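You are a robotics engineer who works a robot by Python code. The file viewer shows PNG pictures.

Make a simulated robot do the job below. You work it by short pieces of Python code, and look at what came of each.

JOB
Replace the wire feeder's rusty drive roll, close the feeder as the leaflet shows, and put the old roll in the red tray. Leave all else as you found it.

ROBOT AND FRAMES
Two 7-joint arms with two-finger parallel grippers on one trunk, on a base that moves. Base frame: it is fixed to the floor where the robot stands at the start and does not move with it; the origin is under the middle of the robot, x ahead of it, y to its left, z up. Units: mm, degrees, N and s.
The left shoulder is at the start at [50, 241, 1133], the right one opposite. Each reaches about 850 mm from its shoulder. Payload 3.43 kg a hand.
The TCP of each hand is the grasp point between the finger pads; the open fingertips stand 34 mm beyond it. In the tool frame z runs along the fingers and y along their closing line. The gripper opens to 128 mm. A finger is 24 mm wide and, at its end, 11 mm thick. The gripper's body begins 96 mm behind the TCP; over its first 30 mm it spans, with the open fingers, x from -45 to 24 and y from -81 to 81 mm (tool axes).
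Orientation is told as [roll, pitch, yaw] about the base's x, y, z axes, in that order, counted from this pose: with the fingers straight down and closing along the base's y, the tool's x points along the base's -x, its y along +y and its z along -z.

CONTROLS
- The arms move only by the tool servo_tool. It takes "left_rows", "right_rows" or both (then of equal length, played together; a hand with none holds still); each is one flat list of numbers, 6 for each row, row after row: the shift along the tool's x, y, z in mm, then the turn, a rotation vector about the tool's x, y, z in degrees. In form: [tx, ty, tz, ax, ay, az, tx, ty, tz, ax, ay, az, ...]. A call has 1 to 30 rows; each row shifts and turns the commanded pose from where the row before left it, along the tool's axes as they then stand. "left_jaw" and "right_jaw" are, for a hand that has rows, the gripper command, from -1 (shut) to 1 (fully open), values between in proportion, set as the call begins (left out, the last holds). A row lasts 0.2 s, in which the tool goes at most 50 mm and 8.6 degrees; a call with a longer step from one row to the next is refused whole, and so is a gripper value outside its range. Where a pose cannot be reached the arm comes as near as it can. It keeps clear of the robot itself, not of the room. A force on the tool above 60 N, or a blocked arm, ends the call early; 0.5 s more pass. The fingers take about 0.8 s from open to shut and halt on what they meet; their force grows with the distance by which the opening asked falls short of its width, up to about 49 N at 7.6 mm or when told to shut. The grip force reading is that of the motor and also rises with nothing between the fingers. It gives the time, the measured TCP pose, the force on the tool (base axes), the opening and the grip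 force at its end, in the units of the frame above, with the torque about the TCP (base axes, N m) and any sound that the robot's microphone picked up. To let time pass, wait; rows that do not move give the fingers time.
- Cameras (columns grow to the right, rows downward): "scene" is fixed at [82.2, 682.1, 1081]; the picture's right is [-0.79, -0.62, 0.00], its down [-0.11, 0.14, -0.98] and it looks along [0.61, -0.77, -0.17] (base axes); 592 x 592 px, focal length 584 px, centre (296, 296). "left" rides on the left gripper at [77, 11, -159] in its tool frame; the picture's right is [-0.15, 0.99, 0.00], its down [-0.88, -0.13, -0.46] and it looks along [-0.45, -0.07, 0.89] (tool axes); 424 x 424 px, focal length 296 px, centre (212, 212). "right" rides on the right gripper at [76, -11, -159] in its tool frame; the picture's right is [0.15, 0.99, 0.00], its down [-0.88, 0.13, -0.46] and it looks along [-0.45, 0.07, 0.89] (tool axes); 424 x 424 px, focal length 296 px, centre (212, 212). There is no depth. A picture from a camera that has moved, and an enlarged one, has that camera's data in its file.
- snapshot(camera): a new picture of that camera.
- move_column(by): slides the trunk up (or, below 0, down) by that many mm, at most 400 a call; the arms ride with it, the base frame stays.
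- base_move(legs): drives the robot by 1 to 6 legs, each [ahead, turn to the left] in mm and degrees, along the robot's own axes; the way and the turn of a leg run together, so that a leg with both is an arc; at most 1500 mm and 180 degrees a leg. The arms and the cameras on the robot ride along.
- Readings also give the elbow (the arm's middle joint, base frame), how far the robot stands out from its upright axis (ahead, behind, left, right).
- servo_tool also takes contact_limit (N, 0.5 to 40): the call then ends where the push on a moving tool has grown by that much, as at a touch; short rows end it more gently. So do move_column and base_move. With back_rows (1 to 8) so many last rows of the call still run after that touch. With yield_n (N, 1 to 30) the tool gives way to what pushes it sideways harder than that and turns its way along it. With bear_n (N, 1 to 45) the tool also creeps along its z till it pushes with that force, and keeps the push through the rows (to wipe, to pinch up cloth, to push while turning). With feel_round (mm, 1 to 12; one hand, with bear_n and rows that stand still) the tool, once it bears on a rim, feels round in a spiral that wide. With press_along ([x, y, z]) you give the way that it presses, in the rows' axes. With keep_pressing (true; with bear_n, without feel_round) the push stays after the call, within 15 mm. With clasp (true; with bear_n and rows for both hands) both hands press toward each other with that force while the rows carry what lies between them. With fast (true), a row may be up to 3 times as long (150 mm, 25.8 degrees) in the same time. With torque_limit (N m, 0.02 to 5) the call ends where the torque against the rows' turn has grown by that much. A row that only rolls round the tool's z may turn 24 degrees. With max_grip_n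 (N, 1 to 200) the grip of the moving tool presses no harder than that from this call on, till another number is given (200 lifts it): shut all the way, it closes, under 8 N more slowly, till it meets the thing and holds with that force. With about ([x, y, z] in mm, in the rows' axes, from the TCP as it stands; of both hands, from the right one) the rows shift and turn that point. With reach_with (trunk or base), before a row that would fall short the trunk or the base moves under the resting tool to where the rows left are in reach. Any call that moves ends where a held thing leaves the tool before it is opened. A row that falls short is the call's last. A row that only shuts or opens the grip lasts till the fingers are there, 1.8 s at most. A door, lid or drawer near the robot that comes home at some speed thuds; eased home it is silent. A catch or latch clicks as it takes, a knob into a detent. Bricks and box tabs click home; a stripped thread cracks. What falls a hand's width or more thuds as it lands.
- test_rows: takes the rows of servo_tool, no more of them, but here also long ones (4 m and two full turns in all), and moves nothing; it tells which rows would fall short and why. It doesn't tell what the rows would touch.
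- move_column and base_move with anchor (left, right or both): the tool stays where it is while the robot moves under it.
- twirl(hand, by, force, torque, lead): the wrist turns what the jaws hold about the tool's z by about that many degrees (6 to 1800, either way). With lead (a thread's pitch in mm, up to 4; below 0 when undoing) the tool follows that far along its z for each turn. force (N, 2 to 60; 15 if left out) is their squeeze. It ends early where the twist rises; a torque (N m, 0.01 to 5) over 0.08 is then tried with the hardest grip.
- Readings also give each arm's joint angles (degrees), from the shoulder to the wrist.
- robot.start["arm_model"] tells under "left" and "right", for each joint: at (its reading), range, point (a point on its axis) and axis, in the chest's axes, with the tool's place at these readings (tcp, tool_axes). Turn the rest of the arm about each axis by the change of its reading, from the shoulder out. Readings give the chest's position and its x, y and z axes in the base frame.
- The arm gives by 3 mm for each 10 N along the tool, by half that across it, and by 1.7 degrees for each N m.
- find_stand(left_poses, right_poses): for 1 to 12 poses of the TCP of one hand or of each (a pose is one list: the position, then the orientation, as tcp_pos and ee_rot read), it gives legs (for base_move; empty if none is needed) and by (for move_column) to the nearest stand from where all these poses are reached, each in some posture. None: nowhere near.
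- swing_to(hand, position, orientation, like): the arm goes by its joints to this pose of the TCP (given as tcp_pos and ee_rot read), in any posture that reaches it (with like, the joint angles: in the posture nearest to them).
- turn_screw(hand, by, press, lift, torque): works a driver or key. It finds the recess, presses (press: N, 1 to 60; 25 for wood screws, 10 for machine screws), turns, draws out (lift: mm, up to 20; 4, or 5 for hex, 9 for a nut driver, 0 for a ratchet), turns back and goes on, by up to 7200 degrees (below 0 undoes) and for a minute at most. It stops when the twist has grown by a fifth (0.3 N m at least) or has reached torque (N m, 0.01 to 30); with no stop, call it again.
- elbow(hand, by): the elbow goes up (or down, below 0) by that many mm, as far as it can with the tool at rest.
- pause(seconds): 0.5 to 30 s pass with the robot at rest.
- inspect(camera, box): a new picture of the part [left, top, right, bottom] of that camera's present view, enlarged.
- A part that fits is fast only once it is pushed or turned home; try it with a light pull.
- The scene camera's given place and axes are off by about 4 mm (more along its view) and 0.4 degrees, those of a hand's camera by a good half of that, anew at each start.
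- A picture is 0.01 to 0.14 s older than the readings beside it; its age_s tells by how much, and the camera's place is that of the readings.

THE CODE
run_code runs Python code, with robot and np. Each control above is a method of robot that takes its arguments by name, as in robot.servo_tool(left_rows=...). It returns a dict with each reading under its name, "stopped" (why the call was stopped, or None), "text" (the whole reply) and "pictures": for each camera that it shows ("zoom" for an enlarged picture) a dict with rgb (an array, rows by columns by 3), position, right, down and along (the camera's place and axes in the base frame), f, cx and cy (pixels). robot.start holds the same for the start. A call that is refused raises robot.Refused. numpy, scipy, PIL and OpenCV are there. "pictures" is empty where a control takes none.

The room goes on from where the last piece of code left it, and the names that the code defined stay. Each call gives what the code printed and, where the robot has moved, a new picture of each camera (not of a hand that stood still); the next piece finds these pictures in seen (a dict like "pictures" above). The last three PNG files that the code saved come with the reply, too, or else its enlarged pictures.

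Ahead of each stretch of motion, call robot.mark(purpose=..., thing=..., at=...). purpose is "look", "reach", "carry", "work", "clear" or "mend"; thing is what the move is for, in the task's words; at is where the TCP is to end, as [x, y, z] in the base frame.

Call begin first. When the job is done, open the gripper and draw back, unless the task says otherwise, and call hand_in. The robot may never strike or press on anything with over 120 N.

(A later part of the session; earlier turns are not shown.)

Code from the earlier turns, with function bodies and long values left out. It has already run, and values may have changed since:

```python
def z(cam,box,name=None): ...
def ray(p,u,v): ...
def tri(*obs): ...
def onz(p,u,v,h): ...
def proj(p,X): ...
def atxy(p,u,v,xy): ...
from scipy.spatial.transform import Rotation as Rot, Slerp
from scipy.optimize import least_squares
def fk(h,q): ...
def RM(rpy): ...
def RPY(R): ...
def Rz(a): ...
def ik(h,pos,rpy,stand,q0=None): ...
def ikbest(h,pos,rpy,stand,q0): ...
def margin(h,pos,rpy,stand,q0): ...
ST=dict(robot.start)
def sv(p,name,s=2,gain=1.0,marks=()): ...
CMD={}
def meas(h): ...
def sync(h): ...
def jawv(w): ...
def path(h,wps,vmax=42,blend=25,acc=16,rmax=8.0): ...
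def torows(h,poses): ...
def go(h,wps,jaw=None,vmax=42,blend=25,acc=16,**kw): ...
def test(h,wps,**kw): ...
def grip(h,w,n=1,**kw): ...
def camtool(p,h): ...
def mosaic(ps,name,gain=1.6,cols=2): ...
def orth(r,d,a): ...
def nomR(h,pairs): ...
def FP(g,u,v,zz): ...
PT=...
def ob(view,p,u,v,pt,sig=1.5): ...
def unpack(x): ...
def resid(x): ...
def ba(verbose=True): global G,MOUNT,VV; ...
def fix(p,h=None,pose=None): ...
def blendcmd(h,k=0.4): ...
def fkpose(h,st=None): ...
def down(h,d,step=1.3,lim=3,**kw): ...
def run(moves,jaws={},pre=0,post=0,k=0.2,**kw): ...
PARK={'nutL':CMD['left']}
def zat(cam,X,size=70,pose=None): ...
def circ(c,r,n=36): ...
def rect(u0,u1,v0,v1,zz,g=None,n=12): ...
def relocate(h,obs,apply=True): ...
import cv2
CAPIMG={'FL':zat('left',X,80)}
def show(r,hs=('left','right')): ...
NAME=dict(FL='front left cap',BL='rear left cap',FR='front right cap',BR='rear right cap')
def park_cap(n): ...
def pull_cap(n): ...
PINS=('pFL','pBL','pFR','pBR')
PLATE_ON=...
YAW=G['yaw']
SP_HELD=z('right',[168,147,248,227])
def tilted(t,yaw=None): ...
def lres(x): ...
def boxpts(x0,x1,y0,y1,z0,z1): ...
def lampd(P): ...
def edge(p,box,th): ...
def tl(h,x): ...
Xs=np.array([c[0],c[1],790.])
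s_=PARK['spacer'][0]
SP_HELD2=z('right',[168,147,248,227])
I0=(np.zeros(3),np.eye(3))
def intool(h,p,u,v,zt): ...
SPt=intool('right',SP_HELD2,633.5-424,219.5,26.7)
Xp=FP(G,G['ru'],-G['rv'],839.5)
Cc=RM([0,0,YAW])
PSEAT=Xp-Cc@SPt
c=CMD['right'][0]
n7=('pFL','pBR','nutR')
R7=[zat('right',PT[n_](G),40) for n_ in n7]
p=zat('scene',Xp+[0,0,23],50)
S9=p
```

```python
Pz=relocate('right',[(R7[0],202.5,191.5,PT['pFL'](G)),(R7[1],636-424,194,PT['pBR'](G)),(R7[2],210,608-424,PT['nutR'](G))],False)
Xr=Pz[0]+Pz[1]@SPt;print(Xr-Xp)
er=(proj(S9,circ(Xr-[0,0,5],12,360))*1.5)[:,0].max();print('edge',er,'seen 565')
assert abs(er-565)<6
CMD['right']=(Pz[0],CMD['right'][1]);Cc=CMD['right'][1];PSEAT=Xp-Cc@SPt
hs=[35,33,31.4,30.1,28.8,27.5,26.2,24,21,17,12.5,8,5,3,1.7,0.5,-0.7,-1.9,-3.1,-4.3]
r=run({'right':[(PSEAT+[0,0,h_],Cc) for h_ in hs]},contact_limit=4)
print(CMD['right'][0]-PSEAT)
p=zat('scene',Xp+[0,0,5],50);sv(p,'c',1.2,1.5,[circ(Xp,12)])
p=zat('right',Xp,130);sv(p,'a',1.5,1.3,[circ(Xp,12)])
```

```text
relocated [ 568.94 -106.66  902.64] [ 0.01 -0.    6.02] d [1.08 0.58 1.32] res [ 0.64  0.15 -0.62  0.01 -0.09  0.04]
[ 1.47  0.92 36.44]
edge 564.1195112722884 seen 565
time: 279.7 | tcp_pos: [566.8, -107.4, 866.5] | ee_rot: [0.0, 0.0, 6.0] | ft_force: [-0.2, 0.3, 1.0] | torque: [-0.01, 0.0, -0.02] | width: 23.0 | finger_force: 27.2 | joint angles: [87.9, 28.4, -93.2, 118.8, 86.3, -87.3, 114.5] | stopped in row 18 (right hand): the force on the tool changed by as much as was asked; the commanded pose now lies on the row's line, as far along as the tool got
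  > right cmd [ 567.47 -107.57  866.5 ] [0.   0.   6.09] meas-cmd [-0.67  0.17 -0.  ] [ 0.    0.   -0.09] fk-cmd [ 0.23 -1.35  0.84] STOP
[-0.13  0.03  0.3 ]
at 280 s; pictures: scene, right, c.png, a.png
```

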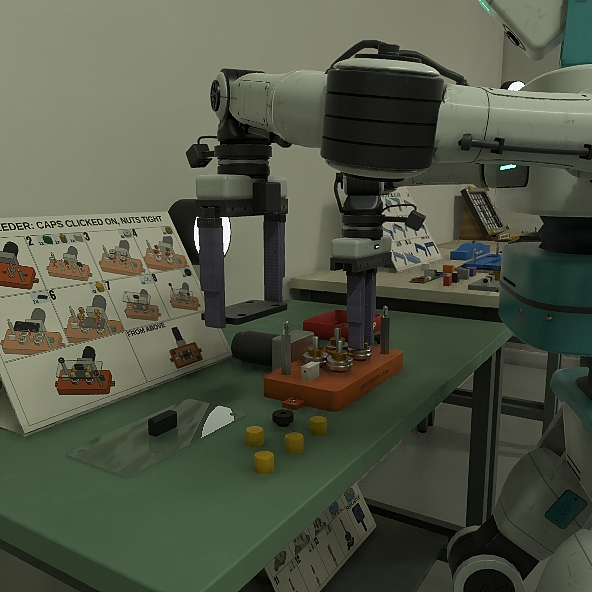

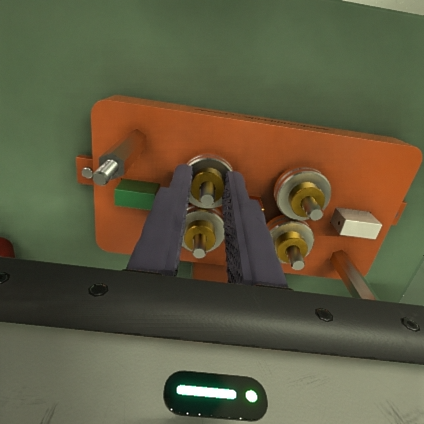

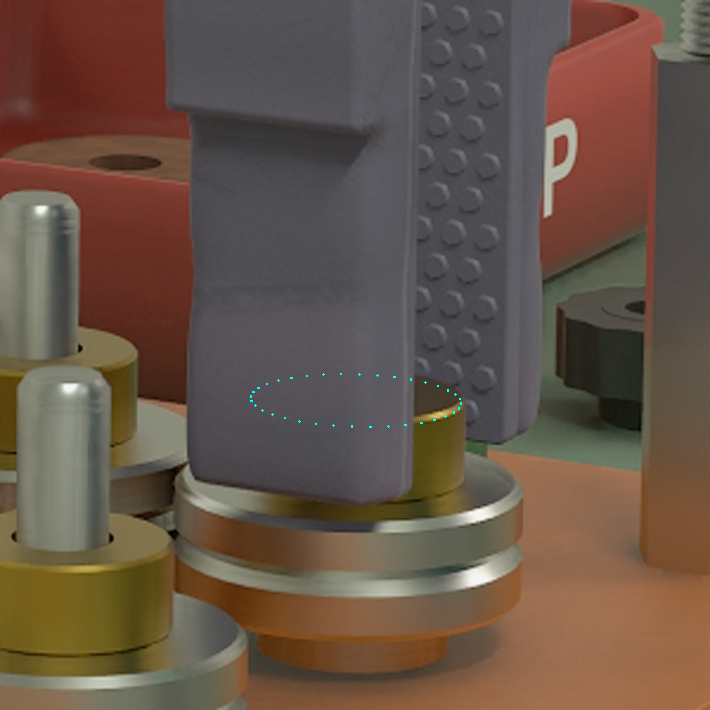

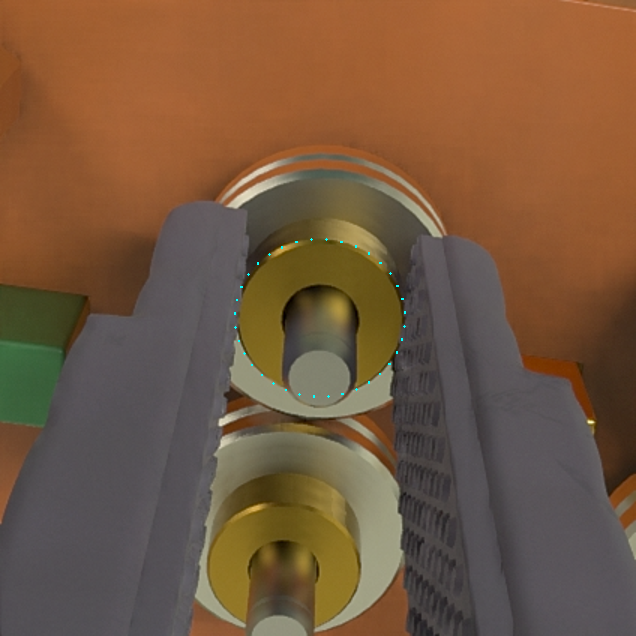

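```python
c=CMD['right'][0];s_=PARK['nutR'][0]
robot.mark(purpose='clear',thing='spacer',at=[s_[0],s_[1],880])
r=grip('right',46)
r=go('right',[([c[0],c[1],950],),([628,-262,950],95),([s_[0],s_[1],880],135)],blend=22,acc=12)
# holes of the plate in the left tool frame
Ht0=[PLATE_ON[1].T@(PT[n_](G)*[1,1,0]+[0,0,847.5]-PLATE_ON[0]) for n_ in PINS]
HZ=[zat('left',tl('left',h_),40) for h_ in Ht0];mosaic(HZ,'a')
robot.mark(purpose='carry',thing='plate',at=[float(x) for x in PLATE_ON[0]])
r=go('left',[(PLATE_ON[0]+[0,0,85],PLATE_ON[1]),(PLATE_ON[0]+[0,0,25],)],blend=22,acc=11)
n7=('nutL','sL','sR');L8=[zat('left',PT[n_](G),40) for n_ in n7];mosaic(L8+[z('left',[100,110,320,330])],'b');print([proj(p_,PT[n_](G)) for p_,n_ in zip(L8,n7)])
S9=zat('scene',FP(G,0,0,855),80);sv(S9,'c',1.5,1.5,[circ(PT[n_](G)*[1,1,0]+[0,0,872.5],5.8,16) for n_ in PINS])
```

```text
time: 280.5 | tcp_pos: [566.9, -107.4, 866.5] | ee_rot: [0.0, 0.0, 6.0] | ft_force: [0.2, -0.6, -0.1] | mean force: [0.04, 0.13, 0.33] | torque: [-0.02, -0.01, -0.01] | width: 46.0 | finger_force: 0.0 | joint angles: [87.9, 28.4, -93.2, 118.8, 86.3, -87.3, 114.5]
  > right cmd [ 567.34 -107.54  866.5 ] [0.   0.   6.07] meas-cmd [-0.44  0.14 -0.  ] [ 0.    0.   -0.07] fk-cmd [ 0.47 -1.39  0.94] 
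time: 285.4 | tcp_pos: [649.7, -321.6, 880.8] | ee_rot: [-0.1, -0.2, 135.3] | ft_force: [0.6, 0.5, 0.1] | torque: [0.02, 0.01, -0.01] | width: 46.0 | finger_force: 0.0 | joint angles: [80.3, 77.5, -83.0, 134.9, 86.9, -89.5, -48.0]
  > right cmd [ 649.84 -319.79  880.  ] [  0.   0. 135.] meas-cmd [-0.14 -1.81  0.8 ] [0.21 0.07 0.3 ] fk-cmd [ 0.01 -1.71  0.21] 
time: 287.8 | tcp_pos: [584.2, -72.3, 898.4] | ee_rot: [0.1, -0.1, -174.0] | ft_force: [0.6, -0.6, -0.7] | torque: [-0.03, -0.01, -0.01] | width: 111.3 | finger_force: 37.2 | joint angles: [86.0, 5.4, -85.4, 95.2, -93.5, 94.5, 65.7]
  > left cmd [584.62 -70.23 895.61] [   0.17   -0.01 -174.01] meas-cmd [-0.42 -2.07  2.79] [0.06 0.1  0.01] fk-cmd [ 0.01 -2.49  1.8 ] 
[array([207.38, 212.15]), array([215.79, 208.51]), array([213.88, 212.76])]
at 288 s; pictures: scene, right, left, a.png, b.png, c.png
```

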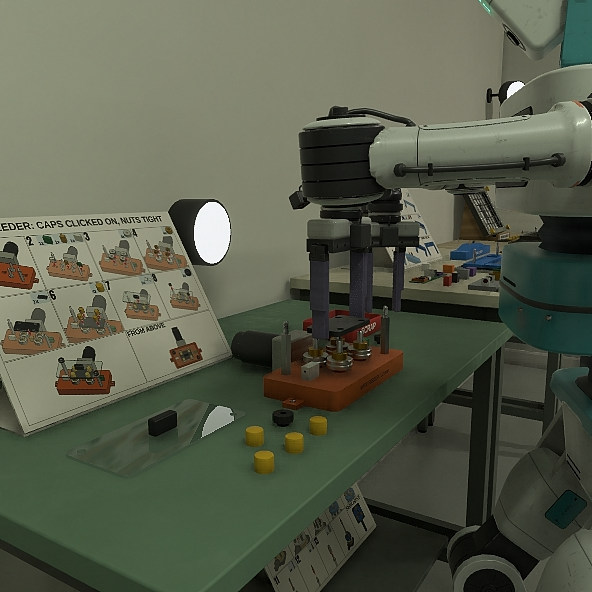

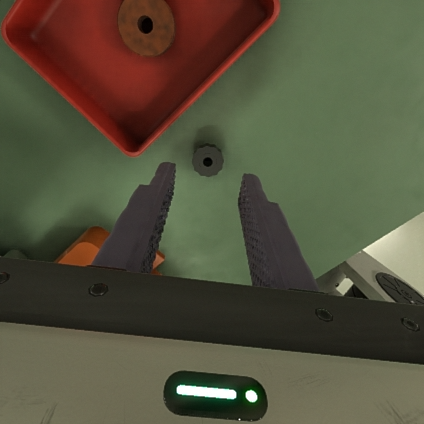

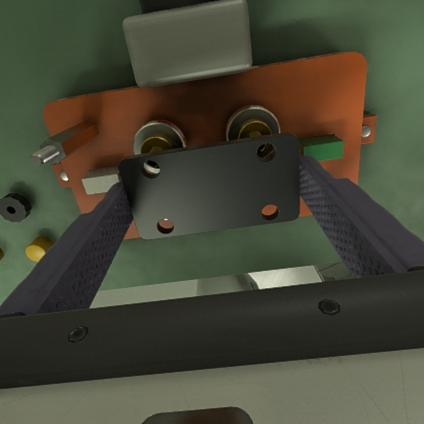

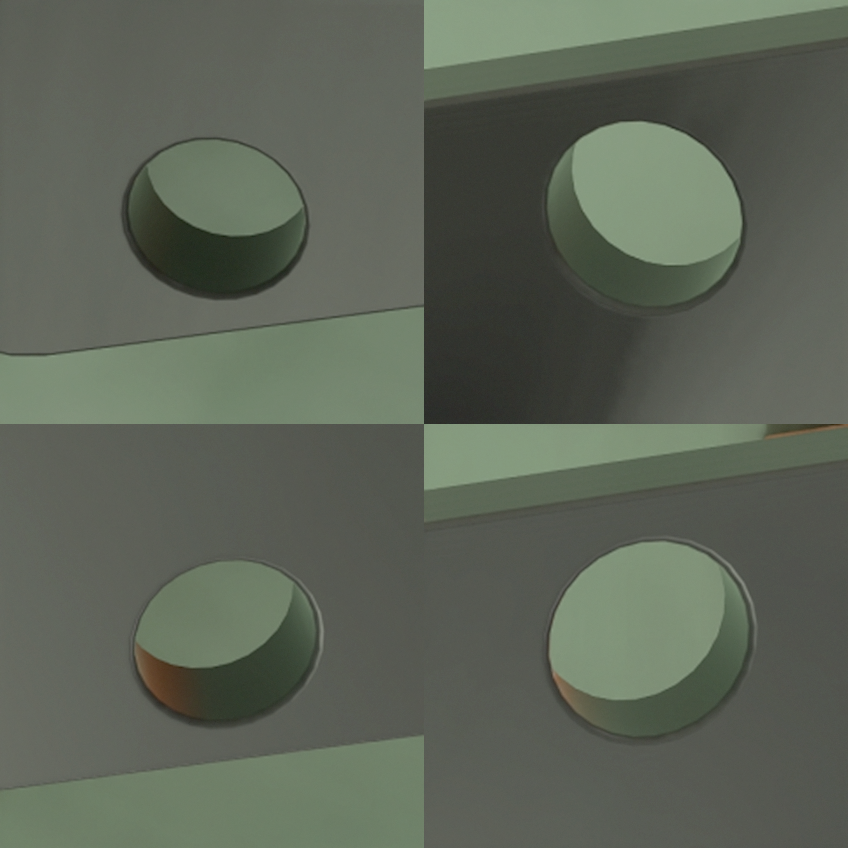

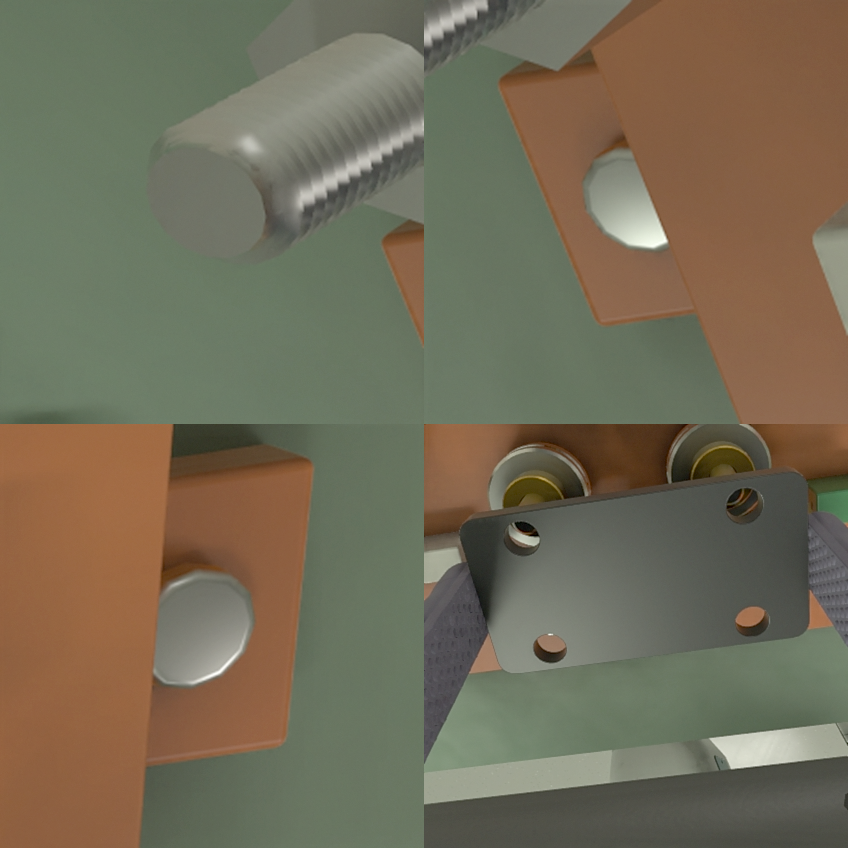

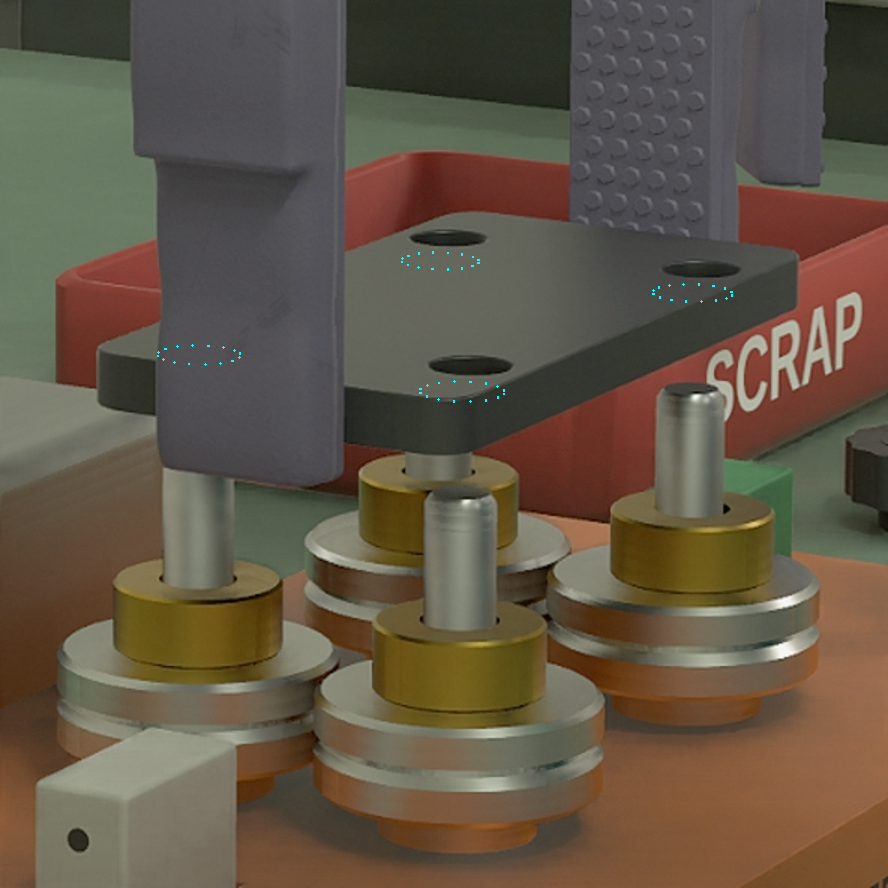

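```python
def relocate(h,obs,apply=True,sobs=()):
    pm,Rm=meas(h);pc,Rc0=CMD[h];p0=(2*pm+pc)/3;R0_=Rot.from_matrix([Rm,Rm,Rm,Rc0]).mean().as_matrix()
    def pose(x): return p0+x[:3]*1.0,R0_@Rot.from_rotvec(np.radians(x[3:]*.07)).as_matrix()
    def f(x):
        out=[];t,R=pose(x)
        for p,u,v,X in obs: out+=list((proj(fix(p,h,(t,R)),X)-[u,v])/p['f']/0.0008)
        for p,u,v,Xt in sobs: out+=list((proj(p,t+R@Xt)-[u,v])/p['f']/0.0004)
        return np.r_[out,x]
    s=least_squares(f,np.zeros(6));P=pose(s.x)
    print('relocated',P[0],RPY(P[1]),'d',P[0]-pc,'res',s.fun[:-6])
    if apply: CMD[h]=P
    return P
Ht=np.array([intool('left',p_,u,v,23.1) for p_,(u,v) in zip(HZ,((216,218),(645-424,216),(227,642-424),(651-424,640-424)))]);print(Ht,np.array(Ht0))
Pz=relocate('left',[(L8[0],207,204,PT['nutL'](G)),(L8[2],200,629-424,PT['sR'](G))],False,[(S9,470/1.5,364.5/1.5,Ht[0]),(S9,701/1.5,269/1.5,Ht[2]),(S9,448/1.5,238/1.5,Ht[3])])
Hw=Ht@Pz[1].T+Pz[0];Pw=np.array([PT[n_](G) for n_ in PINS]);print(Hw-Pw)
```

```text
[[-21.02 -36.21  23.1 ]
 [ 20.74 -36.21  23.1 ]
 [-20.76  36.12  23.1 ]
 [ 20.98  36.07  23.1 ]] [[-20.59 -36.53  23.  ]
 [ 21.01 -36.61  23.  ]
 [-20.44  35.45  23.21]
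 [ 21.16  35.36  23.21]]
relocated [584.66 -71.71 898.28] [   0.01   -0.13 -174.05] d [ 0.13 -1.07  2.11] res [ 1.64 -0.3  -2.39  0.4   0.85  2.2   0.53  1.37  0.6   1.31]
[[-0.38 -1.77 16.99]
 [-0.22 -1.87 16.89]
 [-0.29 -2.11 17.01]
 [-0.14 -2.17 16.91]]
at 288 s; pictures: none, as the robot has not moved
```

```python
CMD['left']=Pz;Cc=RM([0.08,-0.05,RPY(Pz[1])[2]+0.2])
PSEAT=FP(G,0,0,847.5)-Cc@Ht.mean(0)+[0,-0.2,0]
hs=[26,23.5,21.3,20,18.8,17.6,16.3,14.5,12,8.5,5.5,3.3,1.8,0.5,-0.7,-1.9,-3.1,-4.3]
r=run({'left':[(PSEAT+[0,0,h_],Cc) for h_ in hs]},contact_limit=5)
print(CMD['left'][0]-PSEAT)
p=zat('scene',FP(G,0,0,845),90);sv(p,'a',1.2,1.5)
```

```text
time: 291.7 | tcp_pos: [584.3, -68.9, 869.1] | ee_rot: [0.2, 0.0, -174.0] | ft_force: [-0.3, -0.5, 0.7] | torque: [0.03, 0.01, 0.01] | width: 111.3 | finger_force: 36.6 | joint angles: [83.6, 6.0, -87.8, 95.2, -96.1, 92.1, 65.2] | stopped in row 17 (left hand): the force on the tool changed by as much as was asked; the commanded pose now lies on the row's line, as far along as the tool got
  > left cmd [584.88 -69.91 869.1 ] [   0.08   -0.05 -173.85] meas-cmd [-0.58  1.01 -0.  ] [-0.11 -0.06 -0.15] fk-cmd [-0.64  0.45  0.66] STOP
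[-0.12  0.2  -1.5 ]
at 292 s; pictures: scene, left, a.png
```

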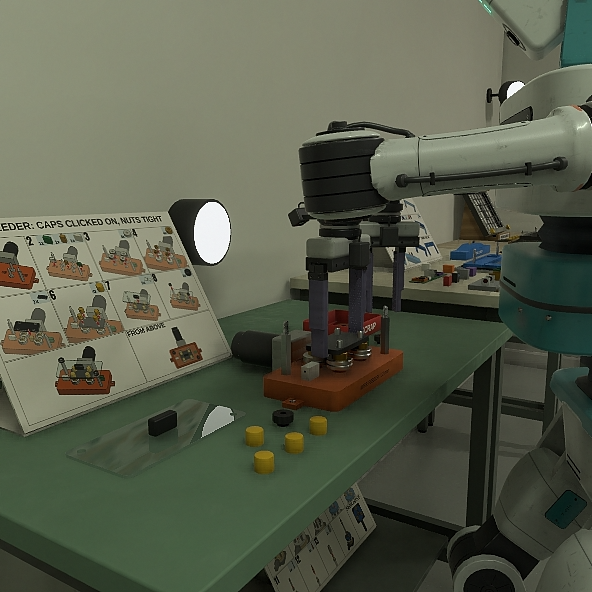

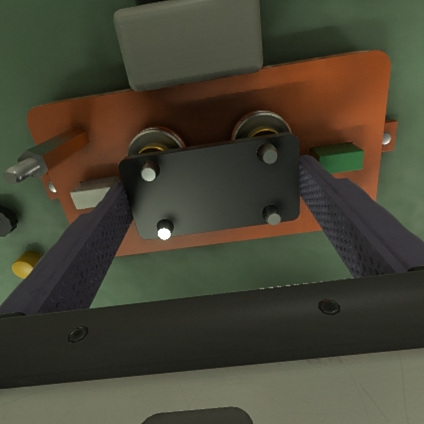

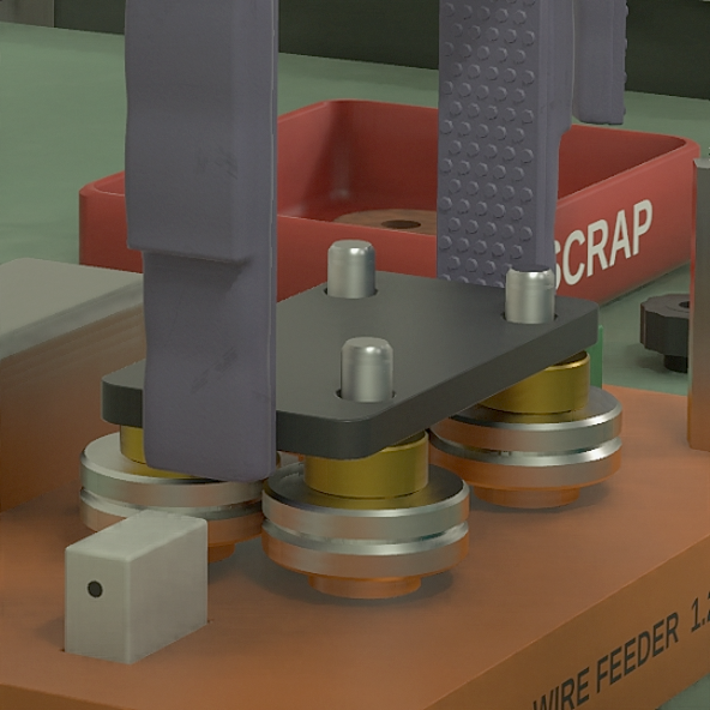

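```python
c=CMD['left'][0]
robot.mark(purpose='clear',thing='plate',at=[c[0],c[1],935])
r=grip('left',128)
r=go('left',[(c+[0,0,66],)],acc=12)
def capmask(p):
    hsv=cv2.cvtColor(p['rgb'],cv2.COLOR_RGB2HSV)
    m_=((hsv[...,0]>15)&(hsv[...,0]<34)&(hsv[...,1]>95)).astype(np.uint8)
    m_=cv2.morphologyEx(m_,cv2.MORPH_OPEN,np.ones((5,5),np.uint8))
    cs,_=cv2.findContours(m_,cv2.RETR_EXTERNAL,cv2.CHAIN_APPROX_NONE)
    c_=max(cs,key=cv2.contourArea)[:,0,:];return c_.min(0),c_.max(0)+1
def capsil(p,Xt,pose=I0):
    pts=np.vstack([circ(Xt,10.1,72),circ(Xt+[0,0,.3],10.7,72),circ(Xt+[0,0,1.],11,72),circ(Xt+[0,0,17.5],11,72)])
    uv=proj(p,pts@pose[1].T+pose[0]);return uv.min(0),uv.max(0)
def fetch_cap(n,first=False):
    s=PARK[n][0];c=CMD['left'][0]
    robot.mark(purpose='reach',thing=NAME[n],at=[s[0],s[1],817])
    w=[([545,0,938],)] if first else [([c[0],c[1],922],)]+([([545,0,922],)] if n!='FL' or True else [])
    r=go('left',w+[([s[0],s[1],885],YAW-180),([s[0],s[1],817.3],)],blend=20,acc=11,jaw=42)
    assert not r['stopped']
    r=grip('left',0,max_grip_n=200);assert 19<r['left_width']<23
    im=z('left',[172,145,252,225]);CAPIMG[n+'2']=im;lo_,hi_=capmask(im);pf=fix(im,'left',I0)
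    f=lambda x:np.r_[capsil(pf,x)[0][1]-lo_[1],capsil(pf,x)[1][1]-hi_[1],(sum(capsil(pf,x))[0]-(lo_+hi_)[0])/4,(x[2]-19.5)/.5]
    Xt=least_squares(f,[0,0,19.5]).x;print('cap in tool',Xt,f(Xt),lo_,hi_,'before',capmask(CAPIMG[n+'park']))
    X=PT[n](G);PS=X-RM([0,0,YAW-180])@Xt;c=CMD['left'][0]
    robot.mark(purpose='carry',thing=NAME[n],at=[float(x) for x in PS])
    r=go('left',[(c+[0,0,72],)]+([([548,-10,928],)] if n!='FL' else [])+[([PS[0],PS[1],928],YAW-180),(PS+[0,0,16],)],blend=18,acc=10)
    assert not r['stopped']
    return Xt
def look_cap(n,Xt,refs):
    Z=[zat('left',PT[n_](G),40) for n_ in refs];mosaic(Z+[z('left',[172,145,252,225])],'b');print([proj(p_,PT[n_](G)) for p_,n_ in zip(Z,refs)])
    X=PT[n](G);Sx=zat('scene',X+[0,0,3],50);sv(Sx,'c',1.5,1.5,[circ(X+[0,0,15],11),circ(X+[0,0,-1.5],11)])
    return Z,Sx
Xt=fetch_cap('BR',True);refs=('pFL','pBL','pFR');Z,Sx=look_cap('BR',Xt,refs)
```

```text
time: 292.4 | tcp_pos: [585.0, -70.5, 870.2] | ee_rot: [0.2, 0.0, -174.0] | ft_force: [-0.7, 0.2, -0.7] | mean force: [-0.02, 0.4, 0.02] | torque: [0.0, 0.01, 0.04] | width: 127.4 | finger_force: 0.0 | joint angles: [83.6, 5.8, -87.8, 95.0, -96.2, 92.1, 65.1]
  > left cmd [584.77 -69.7  869.1 ] [   0.1    -0.04 -173.88] meas-cmd [ 0.23 -0.8   1.1 ] [-0.09 -0.05 -0.12] fk-cmd [ 0.38 -0.48  0.76] 
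time: 293.9 | tcp_pos: [583.4, -69.4, 935.8] | ee_rot: [0.2, 0.0, -174.0] | ft_force: [0.3, 0.1, 0.9] | torque: [0.01, -0.04, 0.01] | width: 127.4 | finger_force: 0.0 | joint angles: [89.6, 5.5, -82.2, 95.0, -89.7, 97.8, 65.7]
  > left cmd [584.77 -69.7  935.1 ] [   0.12   -0.03 -173.9 ] meas-cmd [-1.37  0.3   0.7 ] [-0.07 -0.04 -0.1 ] fk-cmd [-0.81  0.04  1.01] 
time: 297.0 | tcp_pos: [474.9, 236.0, 817.2] | ee_rot: [0.2, -0.2, -173.9] | ft_force: [0.0, 0.6, 0.2] | torque: [0.0, -0.01, 0.02] | width: 41.4 | finger_force: 0.1 | joint angles: [73.9, 56.1, -83.8, 105.7, -100.4, 85.7, 25.7]
  > left cmd [475.91 235.07 817.3 ] [   0.      0.   -173.89] meas-cmd [-1.01  0.93 -0.1 ] [-0.22  0.18 -0.01] fk-cmd [-1.03  0.24 -0.04] 
time: 297.9 | tcp_pos: [475.1, 235.8, 816.8] | ee_rot: [0.2, -0.1, -173.9] | ft_force: [-0.1, -0.3, -0.2] | mean force: [0.2, -0.04, 0.08] | torque: [0.07, 0.03, 0.0] | width: 20.7 | finger_force: 48.7 | joint angles: [73.9, 56.0, -83.8, 105.7, -100.5, 85.6, 25.8]
  > left cmd [475.71 235.25 817.28] [   0.04   -0.04 -173.89] meas-cmd [-0.61  0.55 -0.48] [-0.17  0.04 -0.01] fk-cmd [ 0.15 -0.38 -0.03] 
cap in tool [ 1.09 -0.22 19.52] [-0.07  0.07  0.    0.04] [125 117] [302 330] before (array([124, 127], dtype=int32), array([304, 339], dtype=int32))
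time: 301.3 | tcp_pos: [608.6, -102.7, 902.1] | ee_rot: [0.2, -0.1, -173.9] | ft_force: [-0.6, -0.3, 0.9] | torque: [0.04, 0.0, 0.01] | width: 20.7 | finger_force: 49.2 | joint angles: [86.7, -2.1, -85.0, 86.2, -93.5, 94.9, 64.3]
  > left cmd [ 608.3  -103.59  901.02] [   0.      0.   -173.89] meas-cmd [0.3  0.89 1.08] [-0.21  0.08 -0.01] fk-cmd [0.66 0.42 0.22] 
[array([209.79, 212.13]), array([213.51, 212.28]), array([215.42, 216.37])]
at 301 s; pictures: scene, left, b.png, c.png
```

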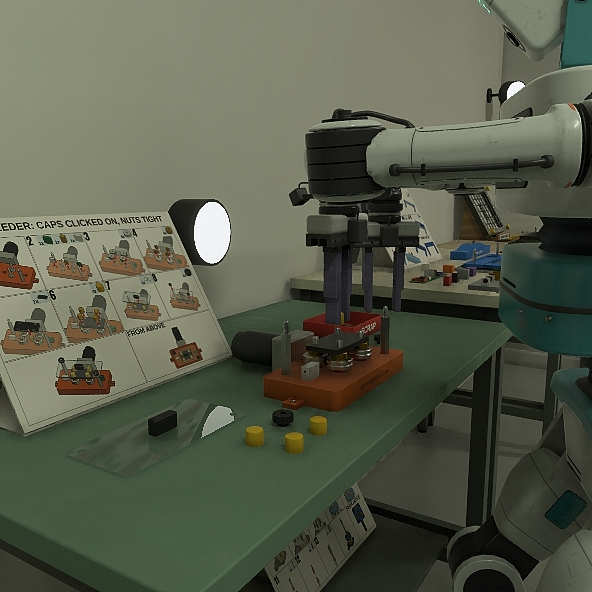

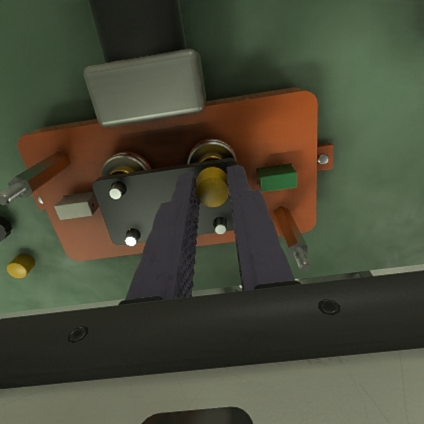

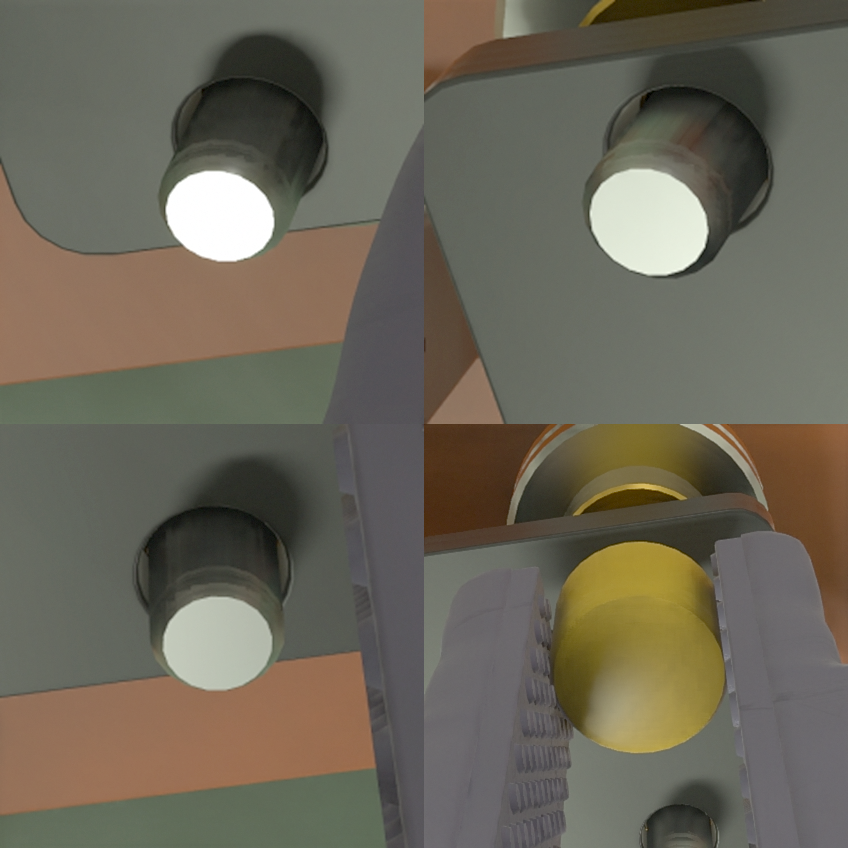

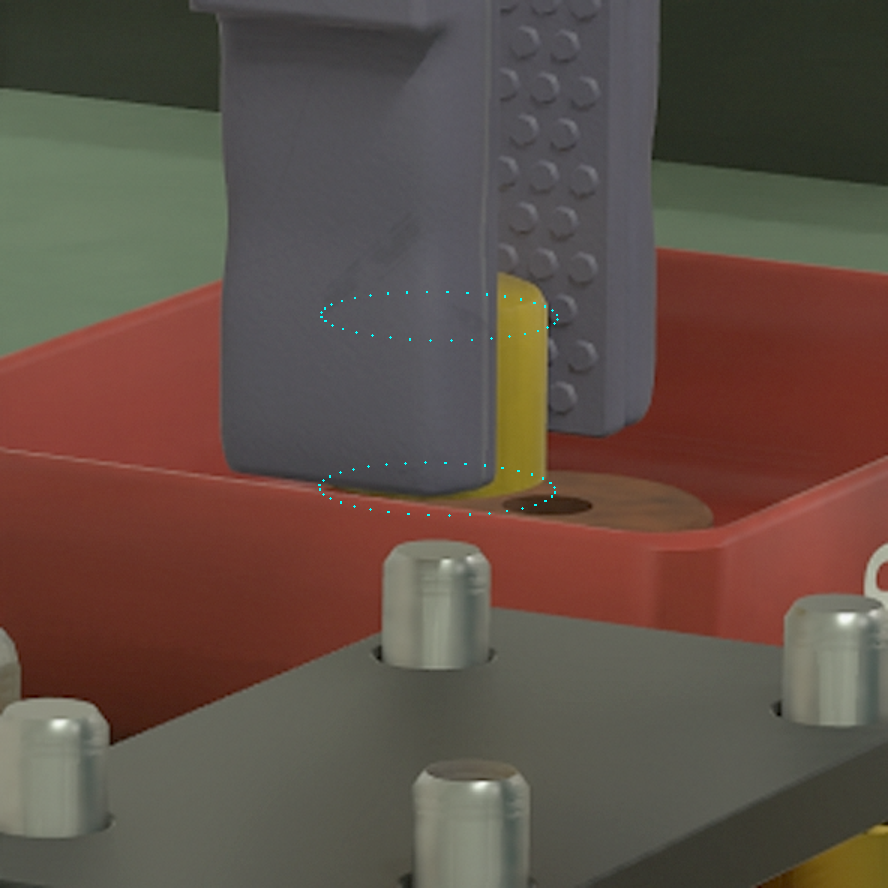

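```python
def align_cap(n,Xt,Z,refs,uv,edge_u):
    Pz=relocate('left',[(p_,a[0]%424,a[1]%424,PT[n_](G)) for p_,n_,a in zip(Z,refs,uv) if a],False)
    X=PT[n](G);Xr=Pz[0]+Pz[1]@Xt
    if edge_u:
        er=(proj(Sx,circ(Xr-[0,0,9],11,360))*1.5)[:,0].max();pxmm=Sx['f']*1.5/((Xr-Sx['position'])@Sx['along'])
        d=(edge_u-er)/pxmm;print('off',Xr-X,'edge pred',er,'diff mm',d);assert abs(d)<1.0
        Pz=(Pz[0]+0.7*d*Sx['right'],Pz[1])
    CMD['left']=Pz
    return X-Pz[1]@Xt
def set_cap(n,PS):
    Cc=CMD['left'][1]
    r=run({'left':[(PS+[0,0,h_],Cc) for h_ in [15.5,13.6,12.2,11,9.8,8.5,7,5.4,3.9,2.6,1.4,0.2,-1,-2.2]]},contact_limit=5)
    h_=CMD['left'][0][2]-PS[2];print('height',h_);return h_
PS=align_cap('BR',Xt,Z,refs,[(220,215.5),(649,222),(217.5,643)],547)
h_=set_cap('BR',PS)
if h_<5:
    robot.mark(purpose='work',thing=NAME['BR'],at=[float(x) for x in PS])
    r=down('left',h_+11,step=1.6,lim=28)
p=zat('scene',PT['BR'](G),50);sv(p,'c',1.5,1.5,[circ(PT['BR'](G)-[0,0,1],11),circ(PT['BR'](G)-[0,0,17.5],11)])
```

```text
relocated [ 609.5  -103.1   902.54] [   0.16   -0.08 -173.91] d [1.14 0.31 1.3 ] res [-0.26  0.21 -0.12 -0.59  0.4   0.32]
off [ 1.18  0.43 17.51] edge pred 543.5405221693727 diff mm 0.32249968791299877
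time: 304.5 | tcp_pos: [608.0, -102.5, 886.4] | ee_rot: [-0.1, 0.2, -173.9] | ft_force: [-0.7, 0.3, 1.1] | torque: [0.02, 0.0, 0.01] | width: 20.7 | finger_force: 49.2 | joint angles: [85.4, -2.0, -86.4, 86.7, -94.9, 93.5, 64.6] | stopped in row 14 (left hand): the force on the tool changed by as much as was asked; the commanded pose now lies on the row's line, as far along as the tool got
  > left cmd [ 608.32 -103.53  886.4 ] [   0.16   -0.08 -173.91] meas-cmd [-0.32  1.03 -0.  ] [ 0.29 -0.25  0.01] fk-cmd [-0.76 -0.61 -0.44] STOP
height 1.3741657310006303
time: 306.3 | tcp_pos: [607.6, -102.3, 885.2] | ee_rot: [0.0, 0.3, -173.8] | ft_force: [-1.0, 3.4, 20.5] | torque: [0.11, 0.1, 0.0] | width: 20.7 | finger_force: 49.1 | joint angles: [85.2, -1.9, -86.5, 86.6, -95.2, 93.3, 64.6] | heard: snap
  > left cmd [ 608.26 -103.33  874.03] [   0.11   -0.03 -173.91] meas-cmd [-0.66  1.03 11.17] [ 0.14 -0.31  0.11] fk-cmd [ 0.29  0.15 10.62]
at 306 s; pictures: scene, left, c.png
```

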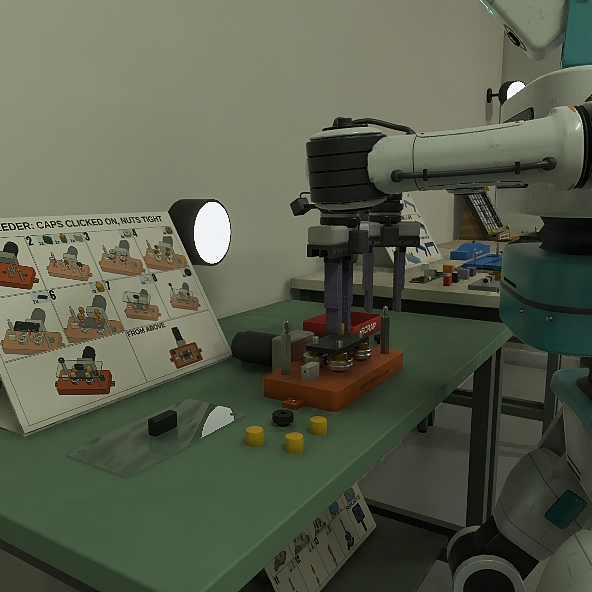

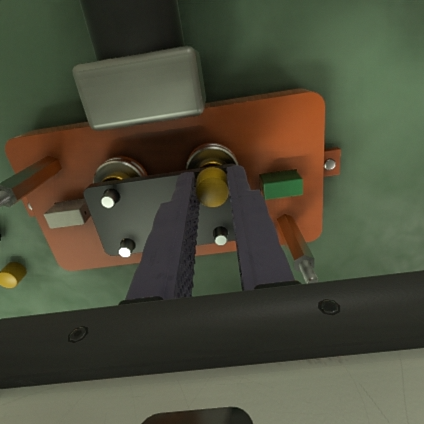

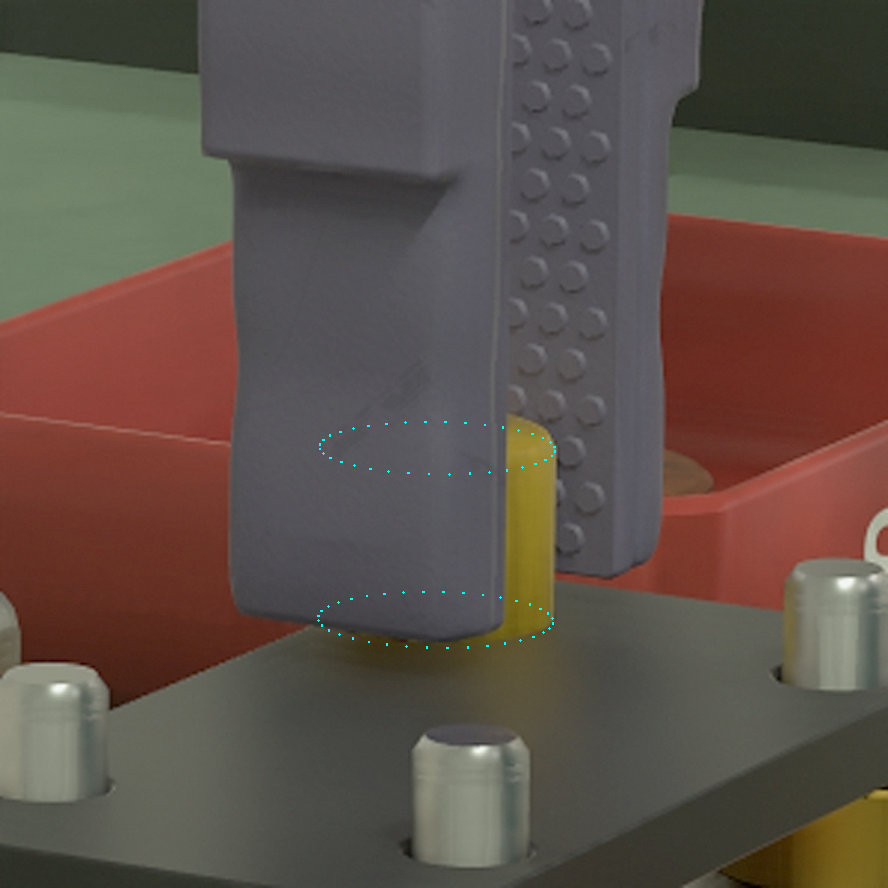

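```python
def tug(n,PS):
    c,Cc=CMD['left'];z0=c[2]-PS[2];fz=ST['left_ft_force'][2]
    hs=list(np.linspace(z0,0,4)[1:])+[1.2,2.2]
    r=run({'left':[(np.r_[c[:2],PS[2]+h_],Cc) for h_ in hs]},contact_limit=float(max(fz,0)+6),k=0)
    return r
r=tug('BR',PS)
p=zat('scene',PT['BR'](G),50);sv(p,'c',1.5,1.5,[circ(PT['BR'](G)-[0,0,1],11),circ(PT['BR'](G)-[0,0,17.5],11)])
```

```text
time: 307.6 | tcp_pos: [607.7, -102.2, 885.2] | ee_rot: [0.0, 0.0, -173.9] | ft_force: [1.2, -0.2, -7.0] | torque: [0.0, -0.12, 0.03] | width: 20.7 | finger_force: 48.8 | joint angles: [85.4, -1.8, -86.5, 86.8, -94.9, 93.3, 64.6]
  > left cmd [ 608.26 -103.33  887.23] [   0.11   -0.03 -173.91] meas-cmd [-0.56  1.13 -2.03] [ 0.11 -0.01  0.01] fk-cmd [ 0.03  0.09 -2.07]
at 308 s; pictures: scene, c.png
```

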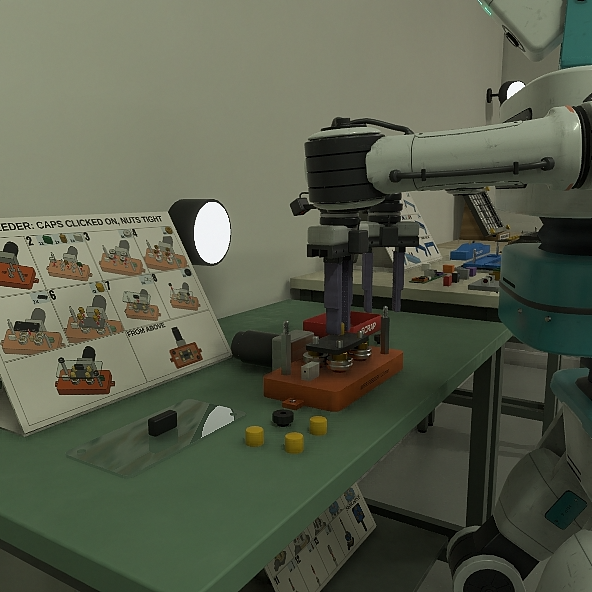

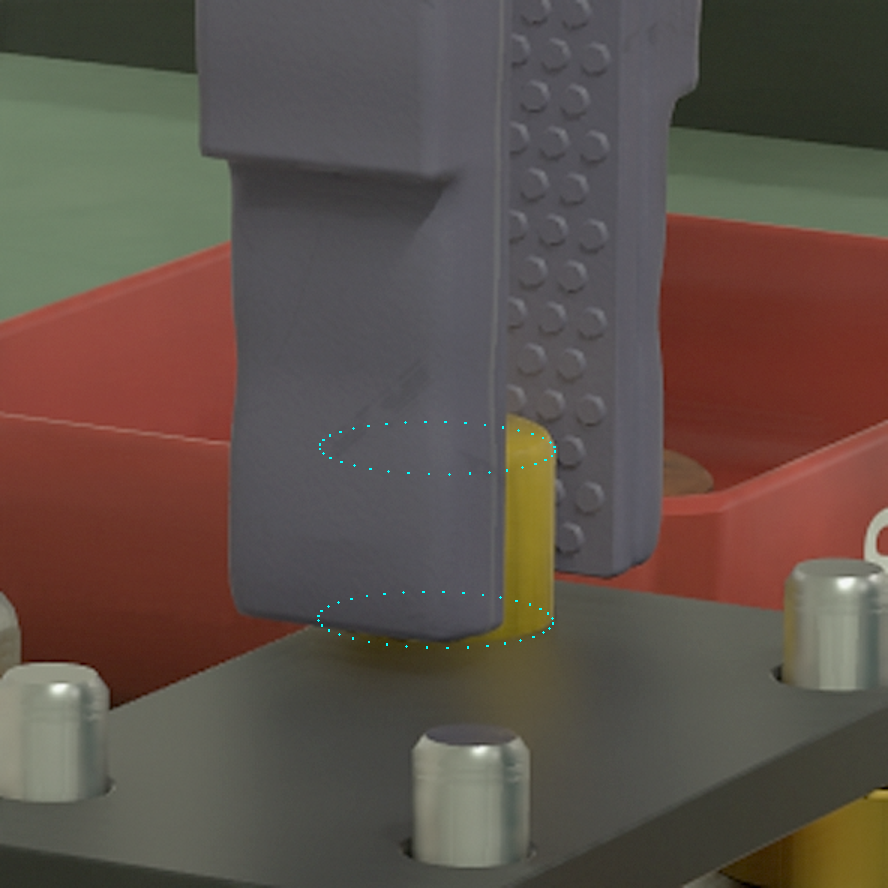

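```python
def tug(n,PS):
    c,Cc=CMD['left'];z0=c[2]-PS[2];fz=ST['left_ft_force'][2]
    hs=list(np.linspace(z0,-0.8,4)[1:])+[0.4,1.5]
    return run({'left':[(np.r_[c[:2],PS[2]+h_],Cc) for h_ in hs]},contact_limit=float(max(fz,0)+6),k=0)
def leave_cap(n):
    c=CMD['left'][0];robot.mark(purpose='clear',thing=NAME[n],at=[c[0],c[1],922]);grip('left',42)
leave_cap('BR')
Xt=fetch_cap('FR');refs=('pFL','pBL','nutR');Z,Sx=look_cap('FR',Xt,refs)
```

```text
time: 308.8 | tcp_pos: [607.9, -102.2, 885.5] | ee_rot: [0.0, 0.1, -173.8] | ft_force: [-0.8, 0.0, -0.5] | mean force: [-0.21, 0.07, -0.41] | torque: [0.01, 0.01, -0.01] | width: 42.1 | finger_force: 0.1 | joint angles: [85.3, -1.9, -86.5, 86.7, -94.9, 93.3, 64.6]
  > left cmd [ 608.26 -103.33  887.23] [   0.11   -0.03 -173.91] meas-cmd [-0.36  1.13 -1.73] [ 0.12 -0.11  0.11] fk-cmd [-0.49 -0.7  -2.21] 
time: 311.9 | tcp_pos: [481.5, 174.7, 817.8] | ee_rot: [0.0, 0.0, -173.8] | ft_force: [0.1, 0.1, -0.1] | torque: [0.01, 0.04, -0.02] | width: 42.1 | finger_force: 0.0 | joint angles: [74.7, 50.9, -85.6, 112.1, -101.7, 86.7, 37.4]
  > left cmd [482.   175.01 817.3 ] [   0.      0.   -173.89] meas-cmd [-0.5  -0.31  0.5 ] [0.   0.   0.09] fk-cmd [-1.5  -0.84  0.27] 
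time: 312.9 | tcp_pos: [481.5, 174.5, 817.9] | ee_rot: [0.0, 0.0, -173.9] | ft_force: [0.7, -0.5, 0.2] | mean force: [0.14, 0.1, 0.2] | torque: [0.02, -0.02, 0.03] | width: 20.8 | finger_force: 48.9 | joint angles: [74.7, 50.9, -85.6, 112.1, -101.7, 86.7, 37.5]
  > left cmd [481.9  174.95 817.4 ] [   0.      0.   -173.87] meas-cmd [-0.4  -0.45  0.5 ] [ 0.    0.   -0.03] fk-cmd [-1.4  -0.78  0.17] 
cap in tool [ 0.56 -0.05 19.75] [-0.86  0.89  0.    0.51] [128 121] [303 332] before (array([127, 125], dtype=int32), array([304, 337], dtype=int32))
time: 316.1 | tcp_pos: [566.6, -109.5, 900.4] | ee_rot: [0.0, 0.0, -173.9] | ft_force: [0.2, 0.5, 0.0] | torque: [0.01, 0.0, -0.03] | width: 20.8 | finger_force: 49.3 | joint angles: [86.1, 1.2, -85.1, 97.5, -93.3, 95.3, 72.3]
  > left cmd [ 567.44 -107.8   901.26] [   0.      0.   -173.89] meas-cmd [-0.84 -1.7  -0.86] [ 0.    0.   -0.01] fk-cmd [-1.2  -0.76 -1.39] 
[array([210.05, 217.  ]), array([213.39, 215.04]), array([216.96, 207.09])]
at 316 s; pictures: scene, left, b.png, c.png
```

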